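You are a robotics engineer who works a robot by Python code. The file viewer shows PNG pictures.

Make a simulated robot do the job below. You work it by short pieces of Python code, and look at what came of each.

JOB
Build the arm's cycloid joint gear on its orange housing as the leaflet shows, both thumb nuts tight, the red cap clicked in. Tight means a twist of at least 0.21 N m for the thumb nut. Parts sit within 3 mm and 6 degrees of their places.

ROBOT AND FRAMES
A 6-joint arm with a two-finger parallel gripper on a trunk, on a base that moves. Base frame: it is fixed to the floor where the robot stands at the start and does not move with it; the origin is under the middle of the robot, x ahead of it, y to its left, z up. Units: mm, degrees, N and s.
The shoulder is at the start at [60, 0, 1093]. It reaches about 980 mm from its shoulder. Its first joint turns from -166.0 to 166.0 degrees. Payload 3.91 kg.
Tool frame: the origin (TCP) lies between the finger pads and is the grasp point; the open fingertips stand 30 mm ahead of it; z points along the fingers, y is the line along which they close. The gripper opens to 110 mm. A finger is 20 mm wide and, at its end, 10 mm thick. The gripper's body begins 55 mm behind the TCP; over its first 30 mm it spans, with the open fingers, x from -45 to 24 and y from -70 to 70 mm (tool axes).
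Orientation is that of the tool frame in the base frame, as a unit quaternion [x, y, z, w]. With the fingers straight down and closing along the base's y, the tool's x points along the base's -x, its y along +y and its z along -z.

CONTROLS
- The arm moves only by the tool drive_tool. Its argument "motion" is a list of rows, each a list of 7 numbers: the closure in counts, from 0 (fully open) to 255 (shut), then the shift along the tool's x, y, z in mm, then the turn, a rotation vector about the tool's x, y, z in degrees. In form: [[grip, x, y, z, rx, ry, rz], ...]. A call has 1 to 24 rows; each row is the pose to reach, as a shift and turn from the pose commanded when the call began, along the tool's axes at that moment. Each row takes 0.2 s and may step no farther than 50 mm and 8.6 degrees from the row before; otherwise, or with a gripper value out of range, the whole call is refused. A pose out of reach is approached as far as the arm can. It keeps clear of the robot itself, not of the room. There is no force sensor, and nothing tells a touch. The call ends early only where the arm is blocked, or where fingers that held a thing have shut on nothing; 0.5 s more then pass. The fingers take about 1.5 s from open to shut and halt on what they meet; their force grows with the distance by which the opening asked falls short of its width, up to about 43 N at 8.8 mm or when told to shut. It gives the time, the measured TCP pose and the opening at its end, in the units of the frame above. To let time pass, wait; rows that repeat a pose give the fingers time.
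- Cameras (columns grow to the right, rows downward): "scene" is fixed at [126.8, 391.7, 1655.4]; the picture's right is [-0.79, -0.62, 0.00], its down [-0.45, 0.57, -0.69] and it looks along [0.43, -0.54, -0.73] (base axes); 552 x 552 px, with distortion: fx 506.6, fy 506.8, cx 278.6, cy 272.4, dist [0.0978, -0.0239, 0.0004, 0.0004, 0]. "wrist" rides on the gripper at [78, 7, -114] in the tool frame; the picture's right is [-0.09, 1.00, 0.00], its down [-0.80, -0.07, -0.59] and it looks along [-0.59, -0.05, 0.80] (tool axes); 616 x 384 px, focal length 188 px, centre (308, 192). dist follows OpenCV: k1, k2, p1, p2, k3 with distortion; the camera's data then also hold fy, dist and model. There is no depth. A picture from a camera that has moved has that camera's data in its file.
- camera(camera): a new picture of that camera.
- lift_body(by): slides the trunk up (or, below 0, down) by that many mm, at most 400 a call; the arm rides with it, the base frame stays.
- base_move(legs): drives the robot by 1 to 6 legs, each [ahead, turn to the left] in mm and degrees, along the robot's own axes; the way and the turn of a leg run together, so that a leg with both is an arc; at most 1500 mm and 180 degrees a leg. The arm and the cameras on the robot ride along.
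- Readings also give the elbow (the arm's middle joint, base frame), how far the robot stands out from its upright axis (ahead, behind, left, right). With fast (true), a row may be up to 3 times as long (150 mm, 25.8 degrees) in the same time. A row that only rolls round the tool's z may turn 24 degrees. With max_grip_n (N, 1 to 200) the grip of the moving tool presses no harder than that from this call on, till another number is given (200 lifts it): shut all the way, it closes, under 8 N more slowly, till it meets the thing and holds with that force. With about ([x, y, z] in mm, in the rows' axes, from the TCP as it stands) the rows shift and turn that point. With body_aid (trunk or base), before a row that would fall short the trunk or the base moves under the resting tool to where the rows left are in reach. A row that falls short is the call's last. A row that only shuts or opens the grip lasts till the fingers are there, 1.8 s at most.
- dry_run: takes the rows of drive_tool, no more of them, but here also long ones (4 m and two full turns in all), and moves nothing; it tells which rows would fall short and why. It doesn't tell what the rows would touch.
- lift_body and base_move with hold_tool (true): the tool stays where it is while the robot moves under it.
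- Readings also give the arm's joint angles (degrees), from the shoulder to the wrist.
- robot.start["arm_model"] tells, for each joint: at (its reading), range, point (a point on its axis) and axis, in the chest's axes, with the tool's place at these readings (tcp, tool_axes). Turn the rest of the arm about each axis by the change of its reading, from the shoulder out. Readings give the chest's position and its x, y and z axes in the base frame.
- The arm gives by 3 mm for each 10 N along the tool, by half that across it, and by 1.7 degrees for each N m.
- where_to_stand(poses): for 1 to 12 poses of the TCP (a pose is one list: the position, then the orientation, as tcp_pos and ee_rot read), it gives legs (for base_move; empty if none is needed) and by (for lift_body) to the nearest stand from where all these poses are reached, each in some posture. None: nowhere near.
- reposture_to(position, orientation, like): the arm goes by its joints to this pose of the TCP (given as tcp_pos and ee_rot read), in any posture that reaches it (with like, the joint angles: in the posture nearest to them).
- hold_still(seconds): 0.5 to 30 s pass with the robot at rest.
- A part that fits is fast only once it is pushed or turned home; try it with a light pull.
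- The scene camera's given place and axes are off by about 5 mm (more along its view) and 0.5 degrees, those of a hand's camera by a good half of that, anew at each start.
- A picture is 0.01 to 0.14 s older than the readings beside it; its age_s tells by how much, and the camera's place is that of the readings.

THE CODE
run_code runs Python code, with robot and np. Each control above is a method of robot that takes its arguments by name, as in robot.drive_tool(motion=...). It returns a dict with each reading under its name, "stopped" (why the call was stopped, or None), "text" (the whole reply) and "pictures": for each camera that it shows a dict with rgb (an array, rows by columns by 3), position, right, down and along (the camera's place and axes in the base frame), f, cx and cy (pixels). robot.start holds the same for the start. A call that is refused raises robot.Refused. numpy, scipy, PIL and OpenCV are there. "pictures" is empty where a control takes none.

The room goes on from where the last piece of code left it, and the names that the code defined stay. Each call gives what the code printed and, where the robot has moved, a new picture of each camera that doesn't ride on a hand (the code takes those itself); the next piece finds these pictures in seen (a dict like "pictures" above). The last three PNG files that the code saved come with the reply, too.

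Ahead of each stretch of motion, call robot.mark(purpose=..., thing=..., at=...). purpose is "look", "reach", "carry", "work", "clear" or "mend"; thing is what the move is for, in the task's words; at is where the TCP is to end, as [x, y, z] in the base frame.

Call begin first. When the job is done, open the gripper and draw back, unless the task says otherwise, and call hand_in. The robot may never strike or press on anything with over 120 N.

Request:
begin()

```text
The code runs in /workdir/runs/start0.
time: 0.0
tcp_pos: [256.5, -344.5, 1168.1]
ee_rot: [0.0, 1.0, 0.0, 0.0]
opening: 110.2
joint angles: [60.3, 0.9, 0.0, 113.6, 0.0, 65.5, -60.3]
elbow: [83.9, -36.8, 1492.8]
trunk travel left (down, up): [-518.0, 92.0]
robot x, y, heading: [-0.5, -1.1, 0.1]
stands out: [309.0, 260.0, 263.0, 415.0]
chest position: [0.4, -0.3, 1092.2]
chest axes: [[1.0, 0.0001, 0.0], [-0.0001, 1.0, 0.0], [0.0, 0.0, 1.0]]
at 0 s; pictures: scene
```

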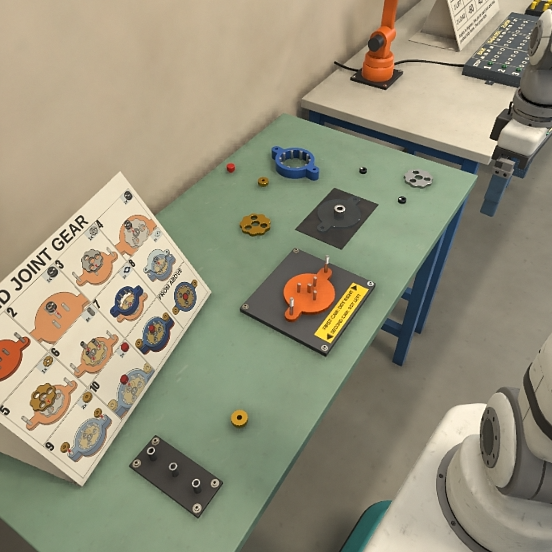

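```python
import cv2, json
from PIL import Image
print({k:(v if k!='pictures' else None) for k,v in robot.start.items()})
p=robot.start['pictures']['scene']
print({k:v for k,v in p.items() if k!='rgb'})
Image.fromarray(p['rgb']).resize((1656,1656),Image.LANCZOS).save('s.png')
r=robot.camera(camera='wrist')
w=r['pictures']['wrist']
print({k:v for k,v in w.items() if k!='rgb'})
Image.fromarray(w['rgb']).resize((1232,768),Image.LANCZOS).save('w.png')
```

```text
{'stopped': None, 'text': 'time: 0.0\ntcp_pos: [256.5, -344.5, 1168.1]\nee_rot: [0.0, 1.0, 0.0, 0.0]\nopening: 110.2\njoint angles: [60.3, 0.9, 0.0, 113.6, 0.0, 65.5, -60.3]\nelbow: [83.9, -36.8, 1492.8]\ntrunk travel left (down, up): [-518.0, 92.0]\nrobot x, y, heading: [-0.5, -1.1, 0.1]\nstands out: [309.0, 260.0, 263.0, 415.0]\nchest position: [0.4, -0.3, 1092.2]\nchest axes: [[1.0, 0.0001, 0.0], [-0.0001, 1.0, 0.0], [0.0, 0.0, 1.0]]', 'time': 0.0, 'tcp_pos': [256.5, -344.5, 1168.1], 'ee_rot': [0.0, 1.0, 0.0, 0.0], 'opening': 110.2, 'joint angles': [60.3, 0.9, 0.0, 113.6, 0.0, 65.5, -60.3], 'elbow': [83.9, -36.8, 1492.8], 'trunk travel left (down, up)': [-518.0, 92.0], 'robot x, y, heading': [-0.5, -1.1, 0.1], 'stands out': [309.0, 260.0, 263.0, 415.0], 'chest position': [0.4, -0.3, 1092.2], 'chest axes': [[1.0, 0.0001, 0.0], [-0.0001, 1.0, 0.0], [0.0, 0.0, 1.0]], 'pictures': None, 'arm_model': {'at': [60.33, 0.9, 0.0, 113.57, 0.0, 65.53, -60.34], 'range': [[-164.0, 164.0], [-84.0, 118.0], [0.0, 0.0], [2.0, 147.0], [-164.0, 164.0], [-115.0, 115.0], [-172.0, 172.0]], 'point': [[60.0, 0.0, -159.8], [60.0, 0.0, 0.2], [60.9, -1.6, 120.1], [81.8, -38.3, 399.5], [142.9, -145.5, 384.9], [256.2, -344.5, 280.7], [256.2, -344.5, 210.7]], 'axis': [[0.0, 0.0, -1.0], [0.8689, 0.495, 0.0], [0.0, 0.0, 0.0], [0.8689, 0.495, 0.0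], [0.4505, -0.7909, -0.4141], [0.8689, 0.495, 0.0], [0.0, 0.0, -1.0]], 'slides': [False, False, False, False, False, False, False], 'tcp': [256.2, -344.5, 75.7], 'tool_axes': [[-1.0, -0.0001, 0.0], [-0.0001, 1.0, 0.0], [0.0, 0.0, -1.0]]}}
{'position': array([ 126.8,  391.7, 1655.4]), 'right': array([-0.7851, -0.6193,  0.    ]), 'down': array([-0.4502,  0.5708, -0.6867]), 'along': array([ 0.4253, -0.5391, -0.727 ]), 'f': 506.6, 'cx': 278.6, 'cy': 272.4, 'fy': 506.8, 'dist': array([ 0.0978, -0.0239,  0.0004,  0.0004,  0.    ]), 'model': 'radial', 'age_s': 0.116}
{'position': array([ 179.4, -337.7, 1281.7]), 'right': array([ 0.0881,  0.9961, -0.0017]), 'down': array([ 0.8007, -0.0697,  0.595 ]), 'along': array([ 0.5925, -0.0538, -0.8037]), 'f': 187.8, 'cx': 308.0, 'cy': 192.0, 'age_s': 0.042}
at 0 s; pictures: s.png, w.png
```

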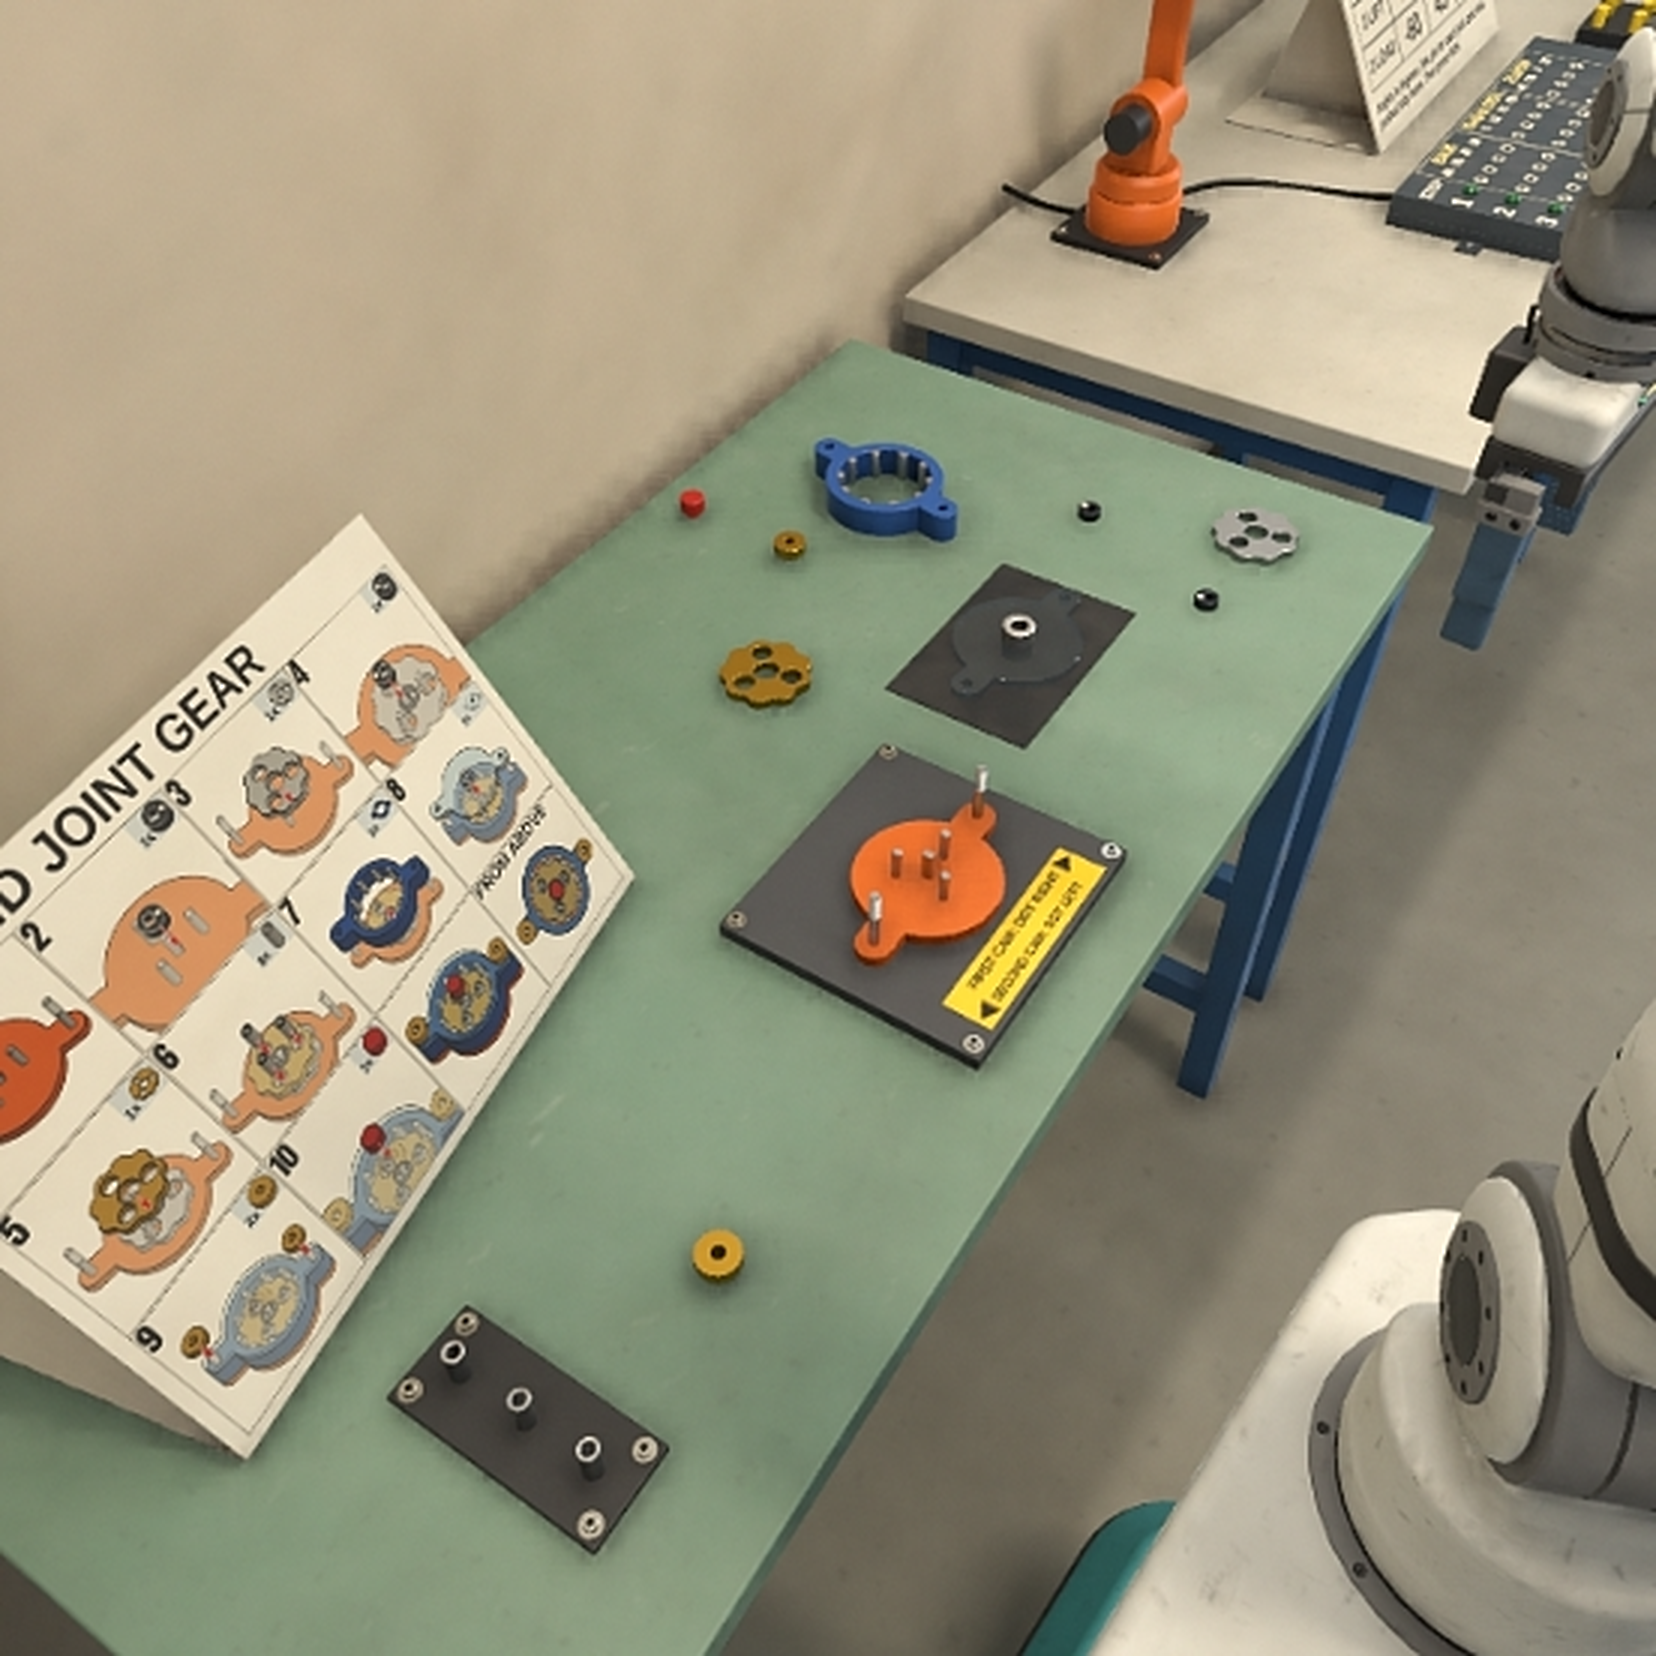

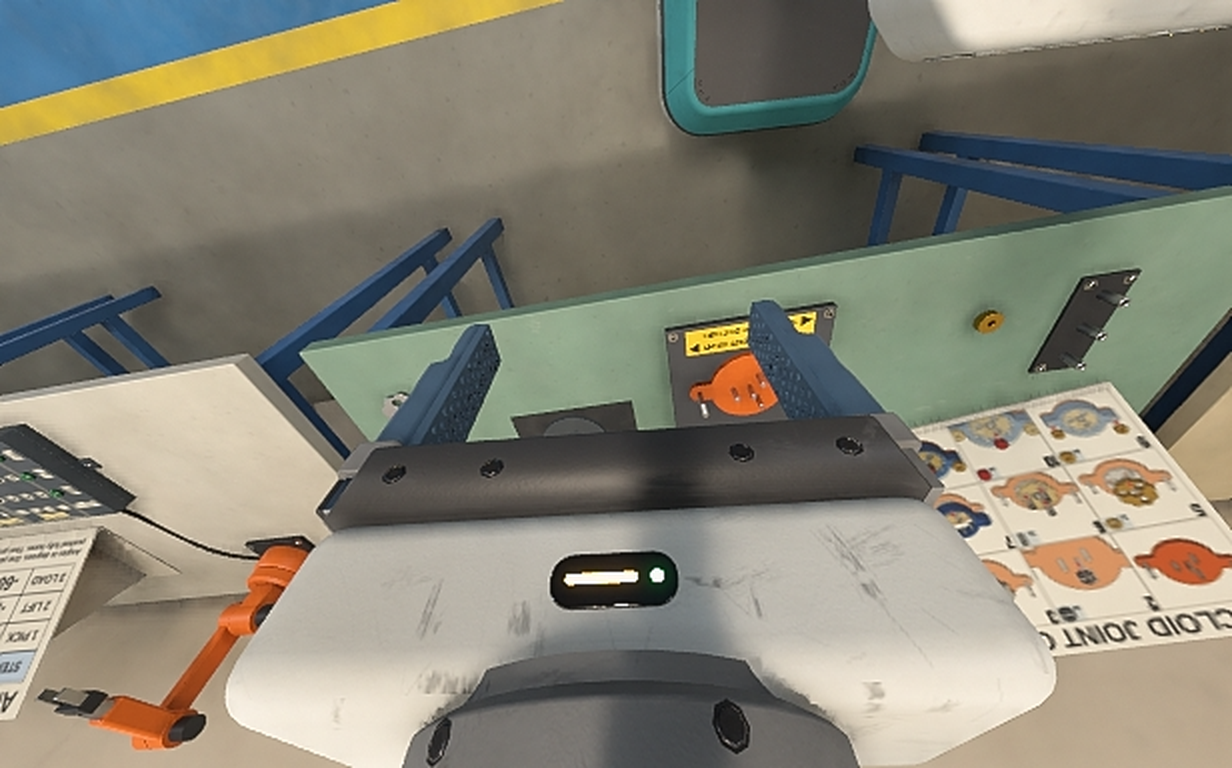

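```python
S0=robot.start['pictures']['scene']; W0=w
ims=[robot.camera(camera='scene')['pictures']['scene']['rgb'].astype(float) for i in range(6)]
print([np.abs(i-ims[0]).mean() for i in ims])
sm=np.mean(ims,0)
def crop(im,x0,y0,x1,y1,s,name=None):
    c=np.clip(im,0,255).astype(np.uint8)[y0:y1,x0:x1]
    o=cv2.resize(c,None,fx=s,fy=s,interpolation=cv2.INTER_CUBIC)
    if name: Image.fromarray(o).save(name)
    return o
# leaflet corners in 552 px: top right (120,172), bottom right (211,292), bottom left (82,486)
src=np.float32([[120,172],[211,292.5],[82,486],[-45,391]])
dst=np.float32([[1600,0],[1600,1100],[0,1100],[0,0]])
H=cv2.getPerspectiveTransform(src,dst)
o=cv2.warpPerspective(sm.astype(np.uint8),H,(1600,1100),flags=cv2.INTER_LANCZOS4)
Image.fromarray(o).save('a.png')
crop(sm,215,135,445,255,7,'b.png')
crop(sm,230,240,390,365,10,'c.png')
```

```text
[np.float64(0.0), np.float64(0.8246494959042218), np.float64(0.8242272281733529), np.float64(0.8249547101449275), np.float64(0.8257500175033257), np.float64(0.8257839301967373)]
at 0 s; pictures: a.png, b.png, c.png
```

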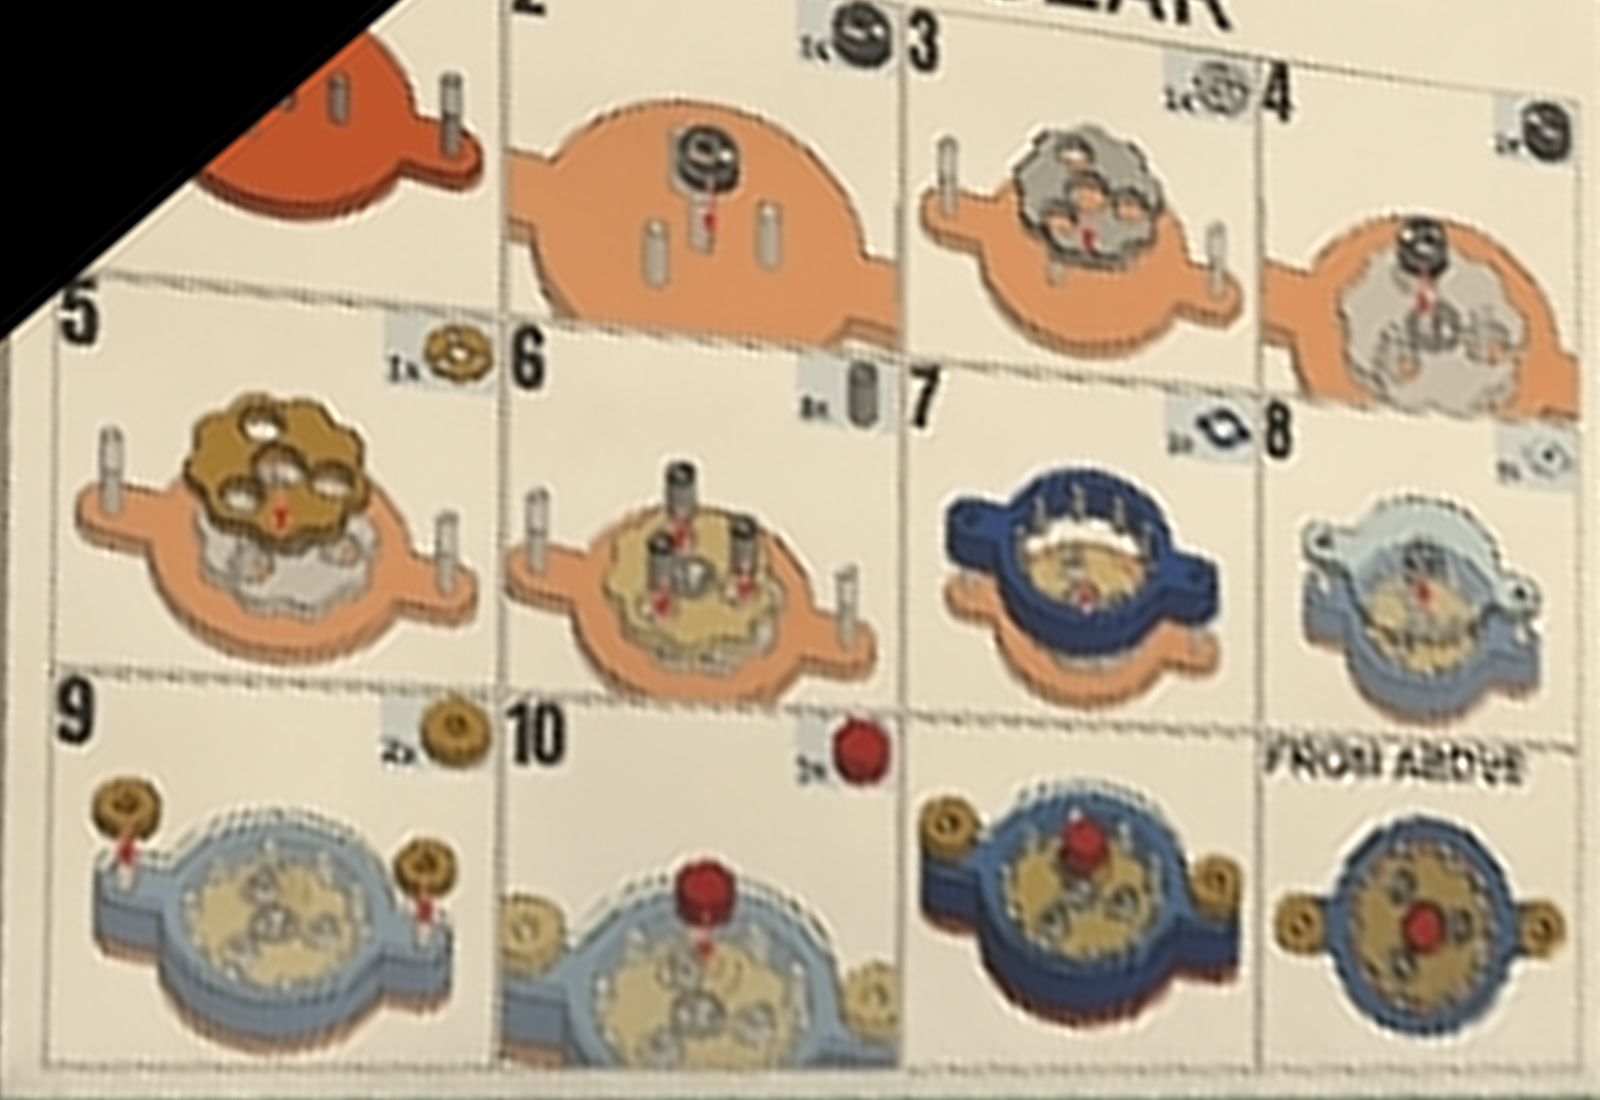

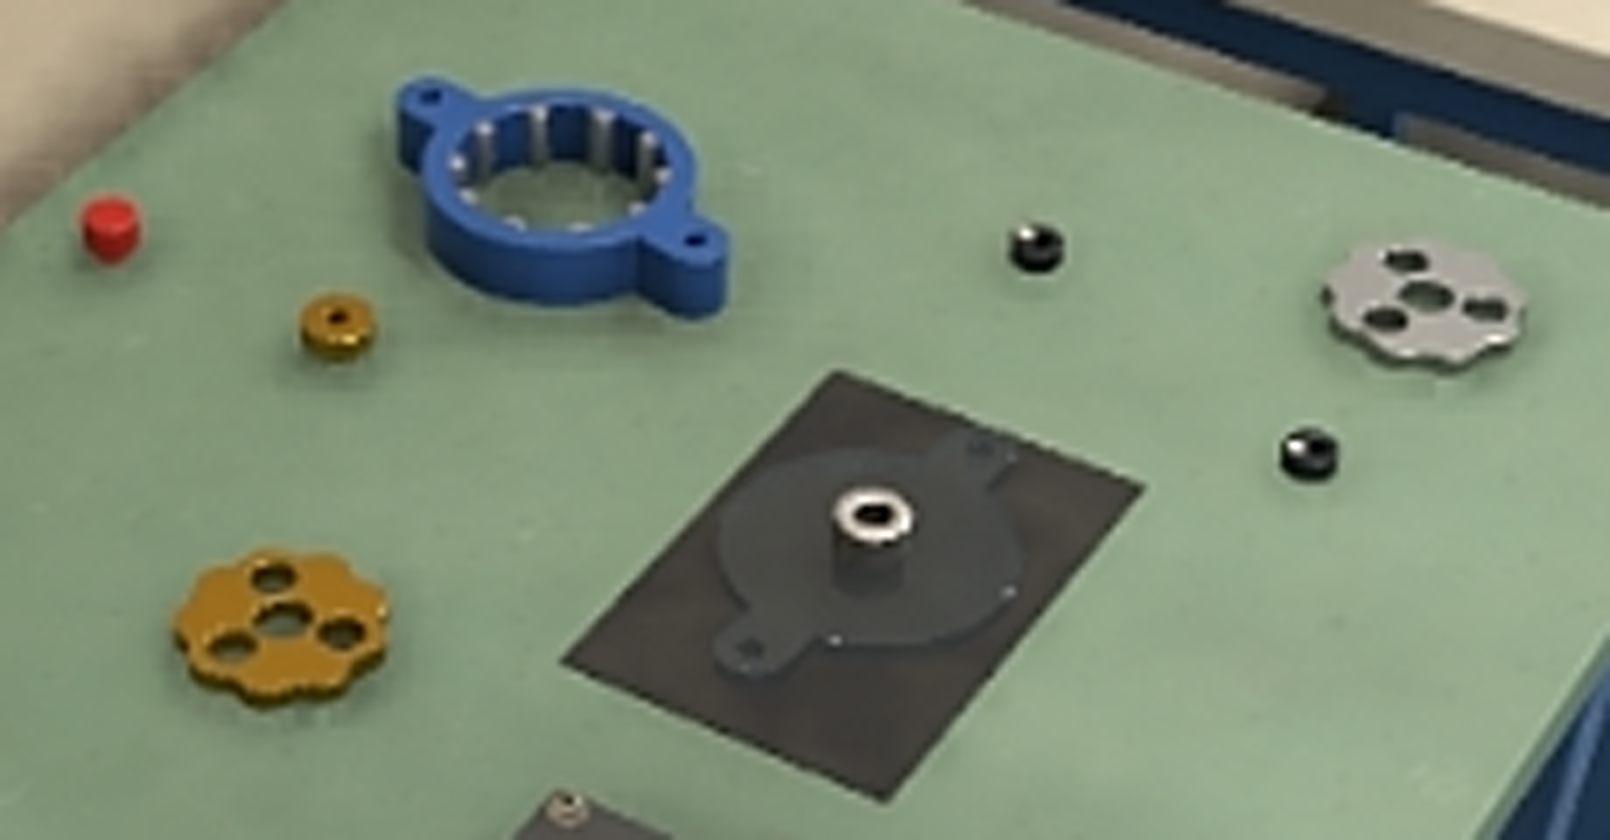

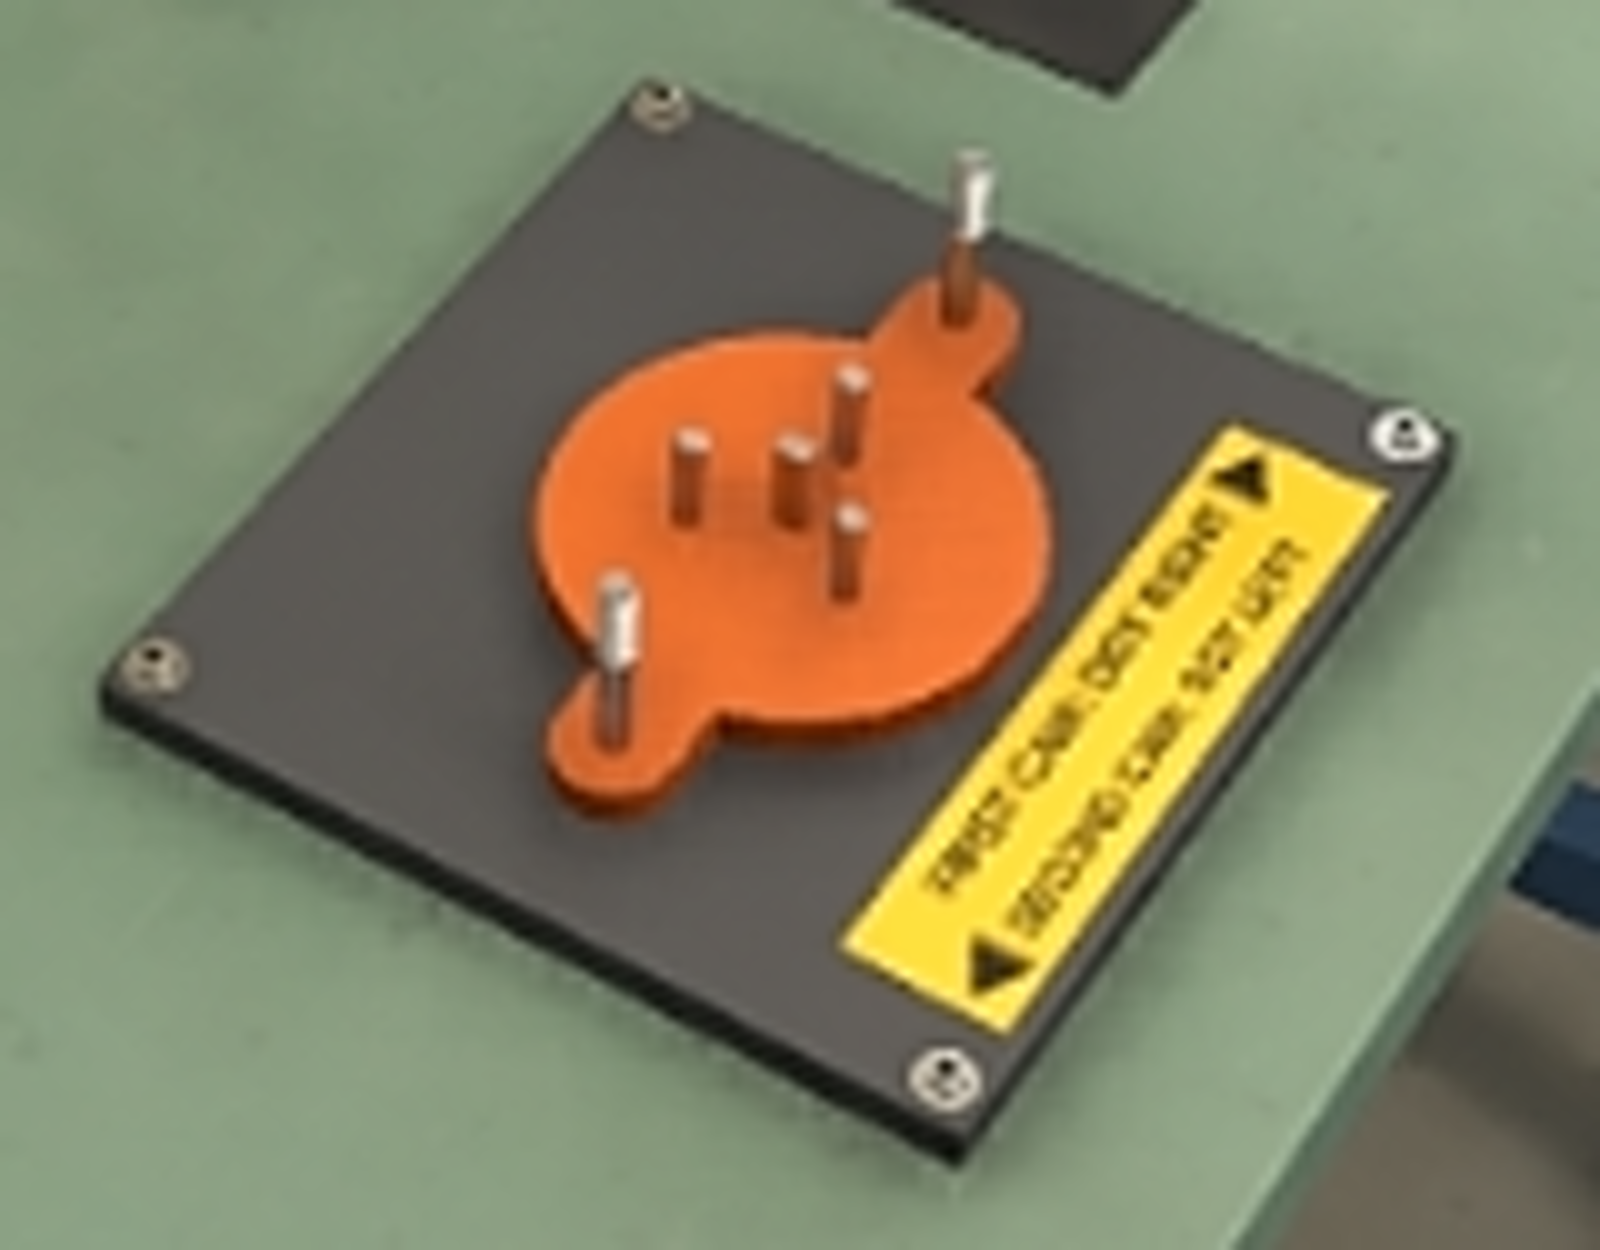

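```python
from scipy.spatial.transform import Rotation as Rot
from scipy.optimize import least_squares
np.set_printoptions(precision=2,suppress=True,linewidth=160)
def camR(p): return np.array([p['right'],p['down'],p['along']],float).T
def Kmat(p): return np.array([[p['f'],0,p['cx']],[0,p.get('fy',p['f']),p['cy']],[0,0,1.]])
def ray(p,uv):
    uv=np.array(uv,float).reshape(-1,1,2)
    n=cv2.undistortPoints(uv,Kmat(p),np.array(p.get('dist',np.zeros(5)),float)).reshape(-1,2)
    d=np.c_[n,np.ones(len(n))]@camR(p).T
    d/=np.linalg.norm(d,axis=1)[:,None]
    return d if len(d)>1 else d[0]
def proj(p,P):
    P=np.array(P,float); sh=P.shape
    c=(P.reshape(-1,3)-p['position'])@camR(p)
    x=c[:,0]/c[:,2]; y=c[:,1]/c[:,2]
    if 'dist' in p:
        k1,k2,p1,p2,k3=p['dist']; r2=x*x+y*y; g=1+k1*r2+k2*r2*r2+k3*r2**3
        x,y=x*g+2*p1*x*y+p2*(r2+2*x*x), y*g+p1*(r2+2*y*y)+2*p2*x*y
    return np.c_[p['f']*x+p['cx'],p.get('fy',p['f'])*y+p['cy']].reshape(sh[:-1]+(2,))
def onz(p,uv,z):
    d=ray(p,uv); o=np.array(p['position'])
    return o+d*((z-o[2])/d[...,2])[...,None]
def tri(obs):
    A=np.zeros((3,3));b=np.zeros(3)
    for p,uv in obs:
        d=ray(p,uv);M=np.eye(3)-np.outer(d,d);A+=M;b+=M@p['position']
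    X=np.linalg.solve(A,b)
    return X,[np.round(proj(p,X)-uv,2) for p,uv in obs]
def snap(cam,n=4):
    ps=[robot.camera(camera=cam)['pictures'][cam] for i in range(n)]
    p=dict(ps[-1]); p['rgb']=np.mean([q['rgb'].astype(float) for q in ps],0)
    return p
def gridcrop(im,x0,y0,x1,y1,s,name=None,step=10,gain=1.0):
    o=crop(im*gain,x0,y0,x1,y1,s).copy()
    for x in range((x0+step-1)//step*step,x1,step):
        X=int((x-x0+.5)*s); cv2.line(o,(X,0),(X,10),(255,255,0),1); cv2.putText(o,str(x),(X-14,24),0,.45,(255,0,255),1)
    for y in range((y0+step-1)//step*step,y1,step):
        Y=int((y-y0+.5)*s); cv2.line(o,(0,Y),(10,Y),(255,255,0),1); cv2.putText(o,str(y),(12,Y+4),0,.45,(255,0,255),1)
    if name: Image.fromarray(o).save(name)
    return o
S0=snap('scene',8); W0=snap('wrist',8)
gridcrop(W0['rgb'],320,130,430,220,12,'a.png')
gridcrop(W0['rgb'],470,120,590,200,12,'b.png')
gridcrop(S0['rgb'],120,400,260,525,10,'c.png')
```

```text
at 0 s; pictures: a.png, b.png, c.png
```

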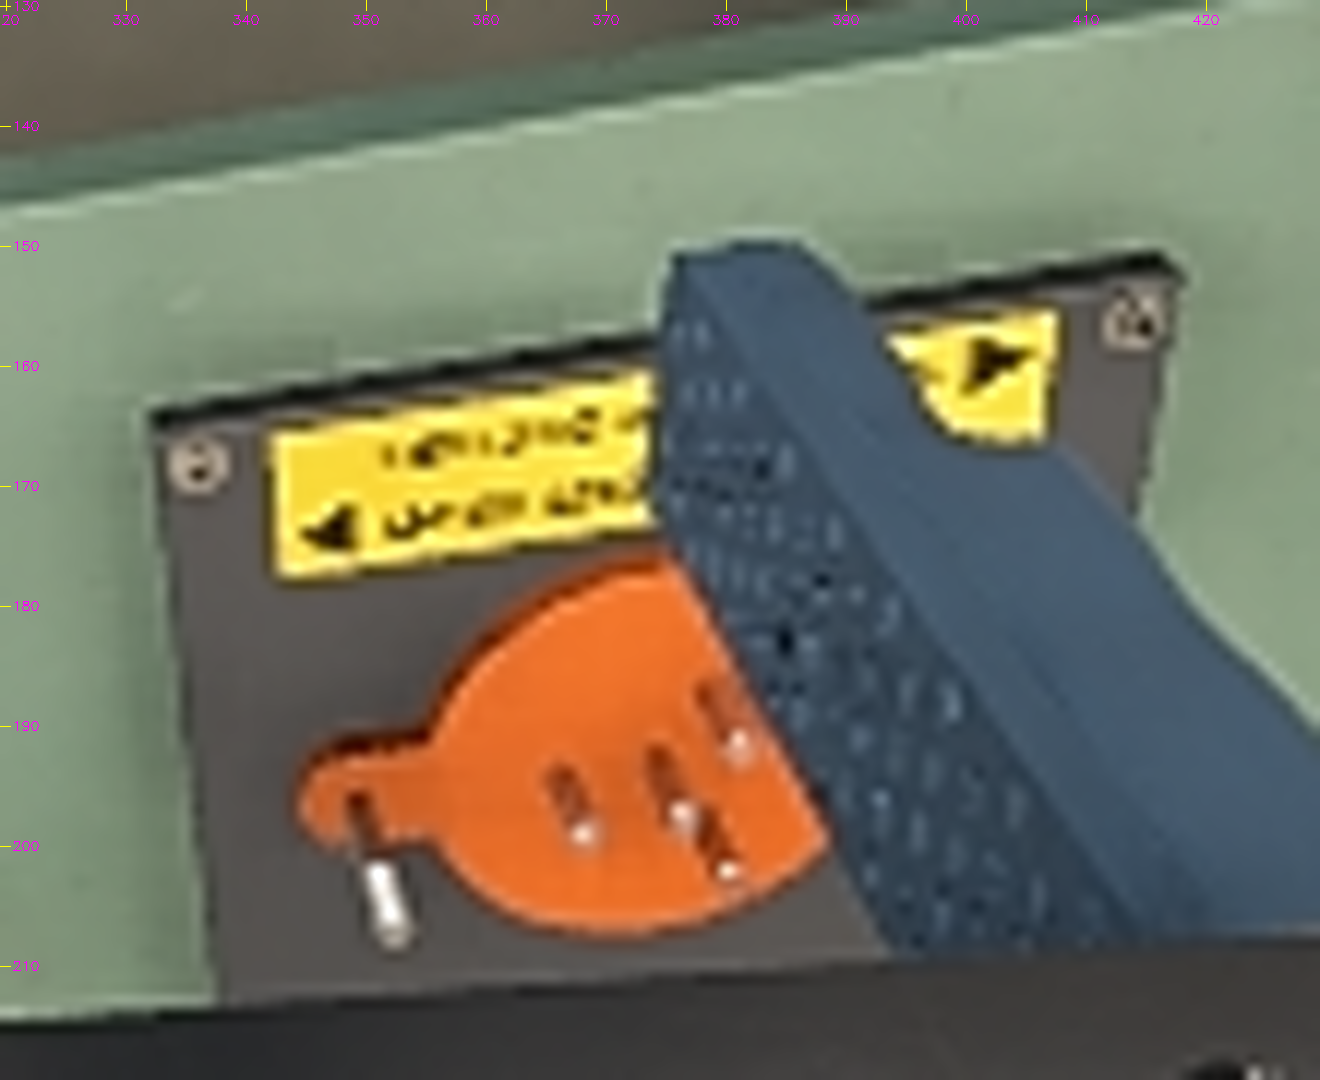

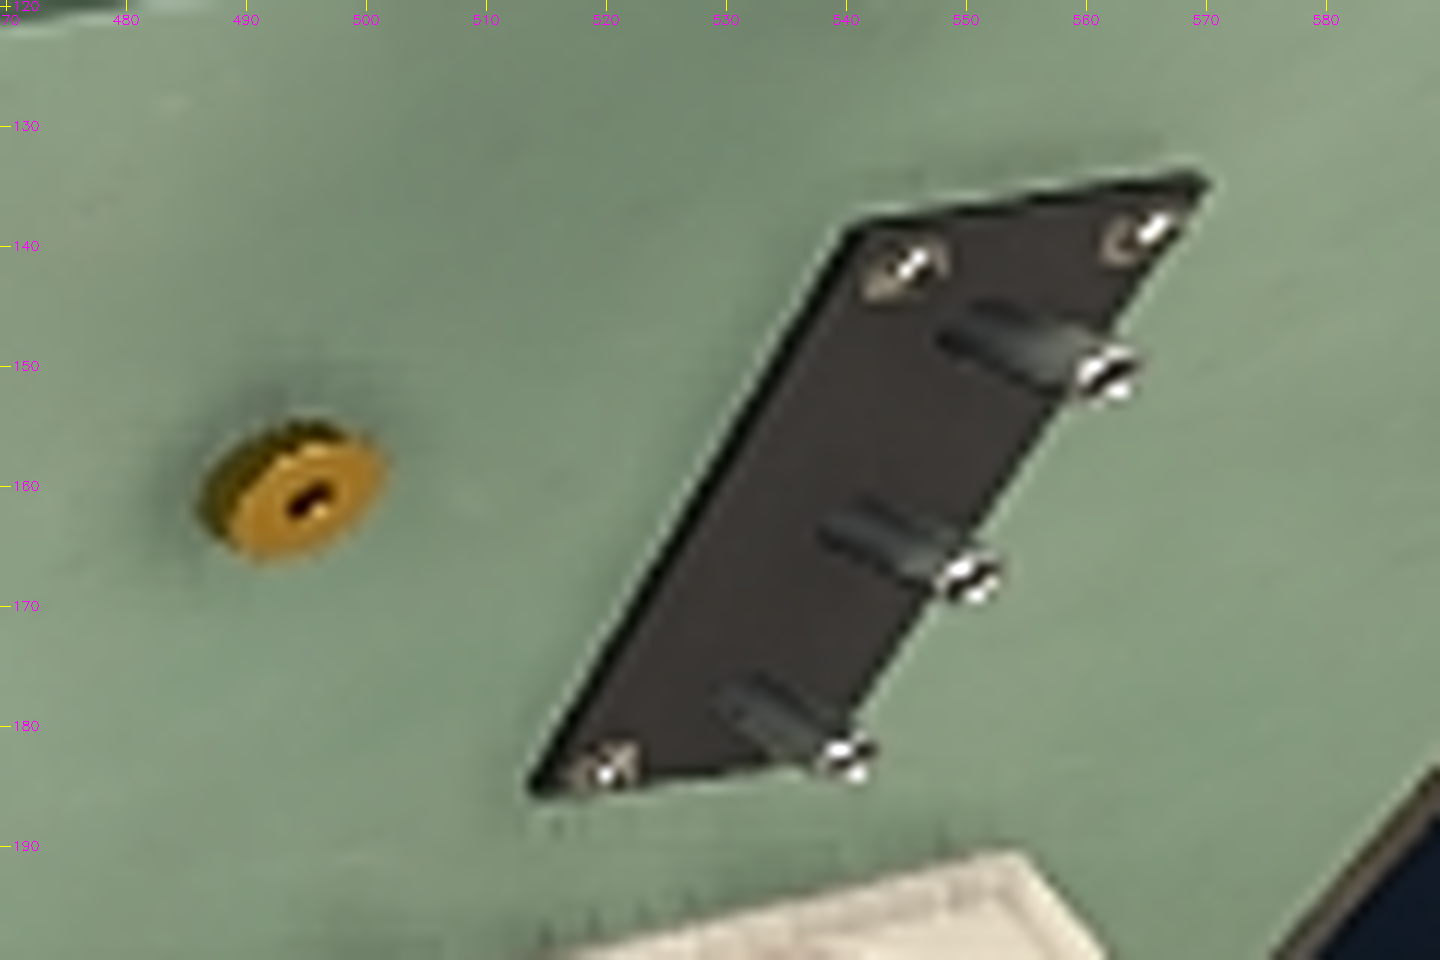

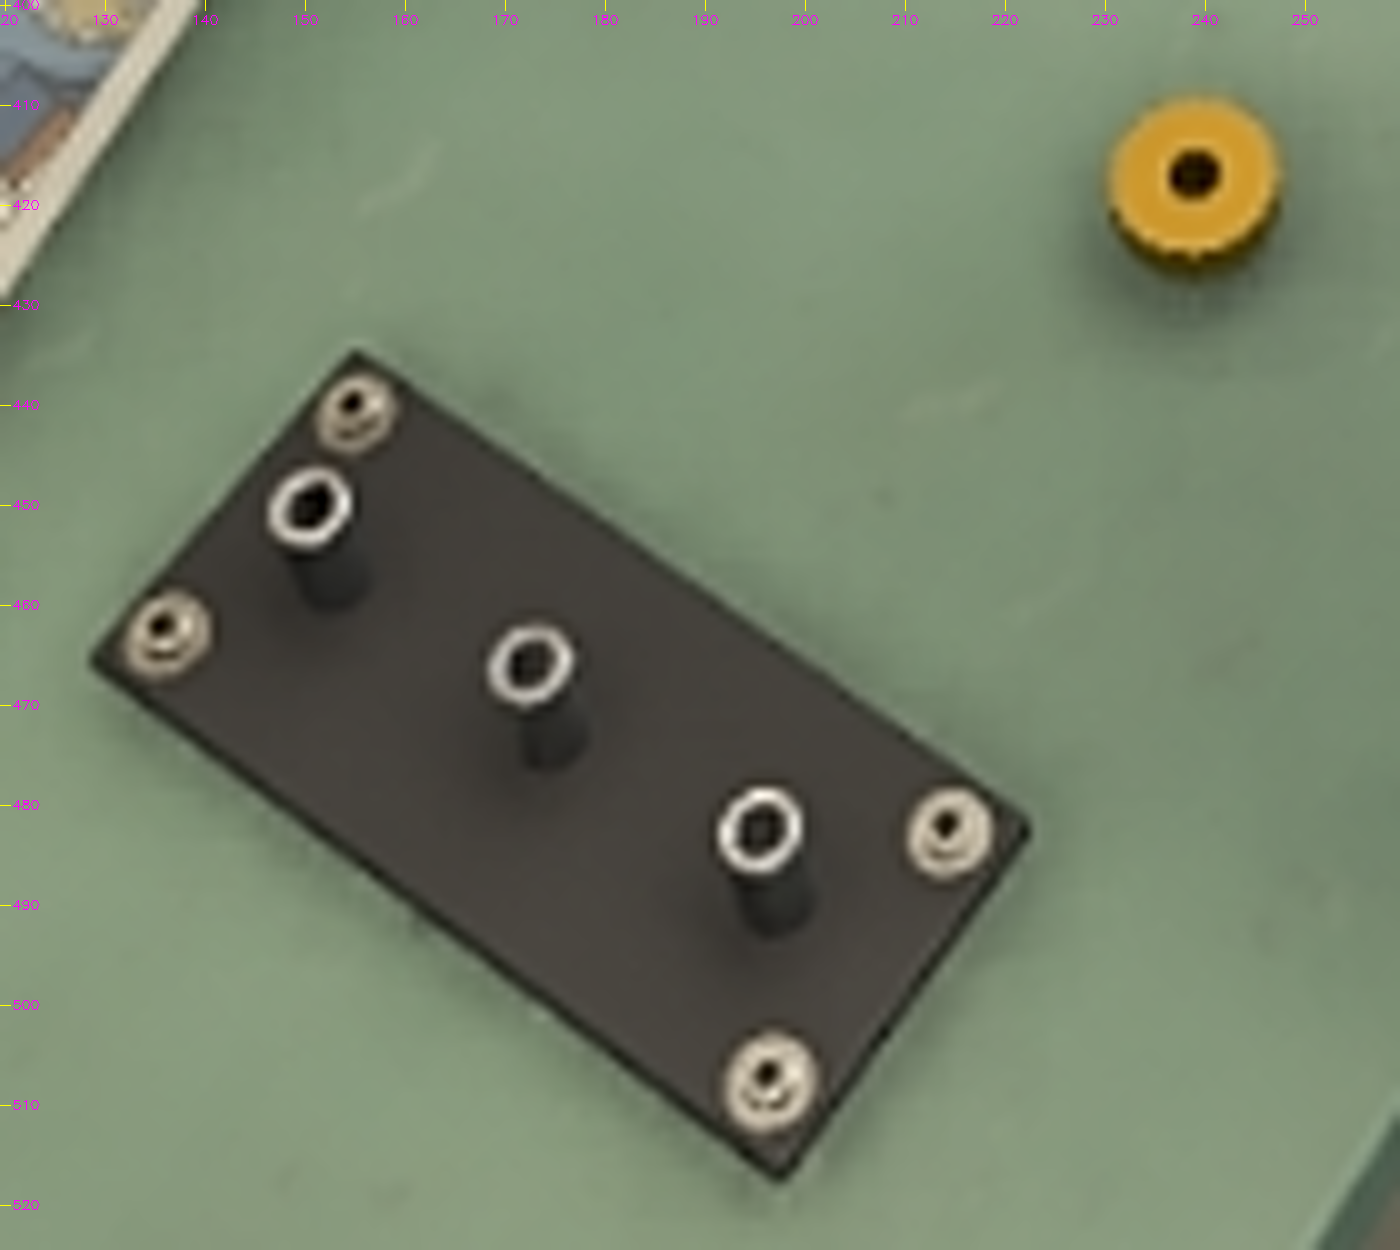

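```python
def cp(x0,y0,s): return lambda X,Y:(x0+X/s-.5,y0+Y/s-.5)
a=cp(320,130,12);b=cp(470,120,12);c=cp(120,400,10);d=cp(230,240,10);e=cp(215,135,7)
M0={'nutA':(c(1194,174),b(309,501)),'rol1':(c(760,829),b(1105,373)),'rol2':(c(530,664),b(968,577)),'rol3':(c(309,507),b(845,757)),
'rs1':(c(946,825),b(913,268)),'rs2':(c(767,1074),b(1150,236)),'rs3':(c(351,403),b(610,768)),
'hsR':(d(1405,430),a(199,468)),'hsL':(d(945,1070),a(1137,322)),'pinC':(d(795,447),a(683,815)),'pinR':(d(852,378),a(584,835)),'pinN':(d(850,517),a(739,747)),'pinF':(d(691,440),a(729,872)),'studR':(d(974,160),a(394,936)),
'lab1':(d(1392,492),a(268,434)),'lab2':(d(1232,423),a(277,580)),'lab3':(d(1006,1035),a(1060,307)),'lab4':(d(838,946),a(1046,442)),'pinCb':(d(790,517),a(655,755)),
'tabcorner':((1432/3-.5,526/3-.5),(300/2-.5,349/2-.5)),'mat1':(e(1147,486),(512/2-.5,417/2-.5)),'mat2':(e(886,803),(633/2-.5,401/2-.5))}
for k,(s_,w_) in M0.items(): print(k,*tri([(S0,s_),(W0,w_)]))
```

```text
nutA [436.66 107.04 859.5 ] [array([0.11, 0.2 ]), array([-0.03,  0.15])]
rol1 [412.63 231.05 873.85] [array([0.15, 0.25]), array([-0.05,  0.2 ])]
rol2 [458.09 235.16 873.73] [array([0.19, 0.32]), array([-0.05,  0.23])]
rol3 [503.56 239.3  873.3 ] [array([0.28, 0.48]), array([-0.07,  0.33])]
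rs1 [398.38 208.47 851.66] [array([0.18, 0.28]), array([-0.06,  0.22])]
rs2 [395.21 250.76 851.25] [array([-0.01,  0.04]), array([0.02, 0.02])]
rs3 [520.97 219.43 851.09] [array([0.61, 1.01]), array([-0.16,  0.69])]
hsR [ 419.19 -288.68  866.45] [array([0.18, 0.31]), array([-0.04,  0.29])]
hsL [404.08 -98.5  862.06] [array([0.12, 0.2 ]), array([-0.03,  0.18])]
pinC [ 502.66 -185.61  891.8 ] [array([0.44, 0.86]), array([-0.12,  0.72])]
pinR [ 504.41 -207.31  893.47] [array([0.3 , 0.63]), array([-0.09,  0.52])]
pinN [ 482.97 -176.56  893.19] [array([0.32, 0.6 ]), array([-0.08,  0.51])]
pinF [ 519.81 -173.5   892.4 ] [array([0.47, 0.95]), array([-0.13,  0.78])]
studR [ 508.1  -253.32  918.26] [array([0.24, 0.58]), array([-0.09,  0.49])]
lab1 [ 413.28 -274.05  864.3 ] [array([0.11, 0.21]), array([-0.03,  0.19])]
lab2 [ 450.4  -271.19  862.85] [array([0.07, 0.17]), array([-0.02,  0.14])]
lab3 [ 400.39 -113.67  859.91] [array([0.1 , 0.17]), array([-0.02,  0.15])]
lab4 [ 434.68 -109.5   860.16] [array([0.91, 1.27]), array([-0.19,  1.17])]
pinCb [ 502.64 -185.69  870.02] [array([0.51, 0.93]), array([-0.13,  0.78])]
tabcorner [ 397.13 -769.65  868.14] [array([0.74, 1.83]), array([-0.53,  1.87])]
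mat1 [ 540.15 -529.35  859.38] [array([0.37, 1.19]), array([-0.29,  0.98])]
mat2 [ 527.54 -345.97  854.05] [array([0.25, 0.6 ]), array([-0.1 ,  0.49])]
at 0 s; pictures: none, as the robot has not moved
```

```python
parts={'cap':(e(110,215),875),'nutB':(e(338,318),865),'ring':(e(560,160),880),'ringE1':(e(432,95),880),'ringE2':(e(696,240),880),'camA':(e(1037,237),868),'camB':(e(1310,443),868),'grey':(e(1427,295),865),'gold':(e(283,617),860),'cover':(e(874,515),890),'covE1':(e(980,447),860),'covE2':(e(750,648),860)}
P0={}
for k,(uv,z) in parts.items():
    P0[k]=onz(S0,uv,z); print(k,P0[k])
for k,uv in {'tabFarR':(850/3,340/3),'leafBR':(211,292),'leafBL':(82,486),'tabNear':(700/3,1656/3),'tabfar':(470/3,640/3)}.items(): print(k,onz(S0,uv,850))
print('leaf top',tri([(S0,(82,486)),(W0,b(1020,850))]))
def Rdown(yaw): return Rot.from_euler('z',yaw,degrees=True).as_matrix()@np.diag([-1.,1,-1])
def q(R): return list(Rot.from_matrix(R).as_quat())
poses=[list(P0[k][:2])+[885]+q(Rdown(0)) for k in ['cap','nutB','ring','camA','camB','grey','gold']]+[[503,239,890]+q(Rdown(0)),[412,231,890]+q(Rdown(0)),[502,-185,900]+q(Rdown(0)),[502,-185,1000]+q(Rdown(0))]
print(robot.where_to_stand(poses=[[float(x) for x in p] for p in poses])['text'])
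# top view
def topview(p,x0,x1,y0,y1,z,s):
    # image: up = +x, left = +y
    xs=x1-(np.arange(int((x1-x0)*s))+.5)/s; ys=y1-(np.arange(int((y1-y0)*s))+.5)/s
    X,Y=np.meshgrid(xs,ys,indexing='ij')
    uv=proj(p,np.stack([X,Y,np.full_like(X,z)],-1)).astype(np.float32)
    return np.clip(cv2.remap(p['rgb'].astype(np.float32),uv[...,0],uv[...,1],cv2.INTER_CUBIC),0,255).astype(np.uint8)
Image.fromarray(topview(S0,300,950,-800,400,855,1.4)).save('a.png')
Image.fromarray(topview(W0,-400,900,-900,600,0,0.8)).save('b.png')
```

```text
cap [ 923.59 -412.7   875.  ]
nutB [ 824.72 -427.01  865.  ]
ring [ 808.16 -540.34  880.  ]
ringE1 [ 873.64 -544.48  880.  ]
ringE2 [ 737.47 -530.39  880.  ]
camA [ 647.   -624.64  868.  ]
camB [ 506.13 -578.03  868.  ]
grey [ 516.6  -684.36  865.  ]
gold [ 737.06 -290.99  860.  ]
cover [ 591.25 -427.88  890.  ]
covE1 [ 600.79 -514.63  860.  ]
covE2 [ 603.45 -376.16  860.  ]
tabFarR [1002.41 -741.62  850.  ]
leafBR [674.6 -72.8 850. ]
leafBL [555.88 334.74 850.  ]
tabNear [311.98 260.38 850.  ]
tabfar [ 954.27 -176.9   850.  ]
leaf top (array([556.24, 334.75, 847.15]), [array([0.35, 0.62]), array([-0.08,  0.38])])
legs: [[0.0, -53.1], [375.0, 0.0], [0.0, 53.1]]
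by: -200.0
at 0 s; pictures: scene, a.png, b.png
```

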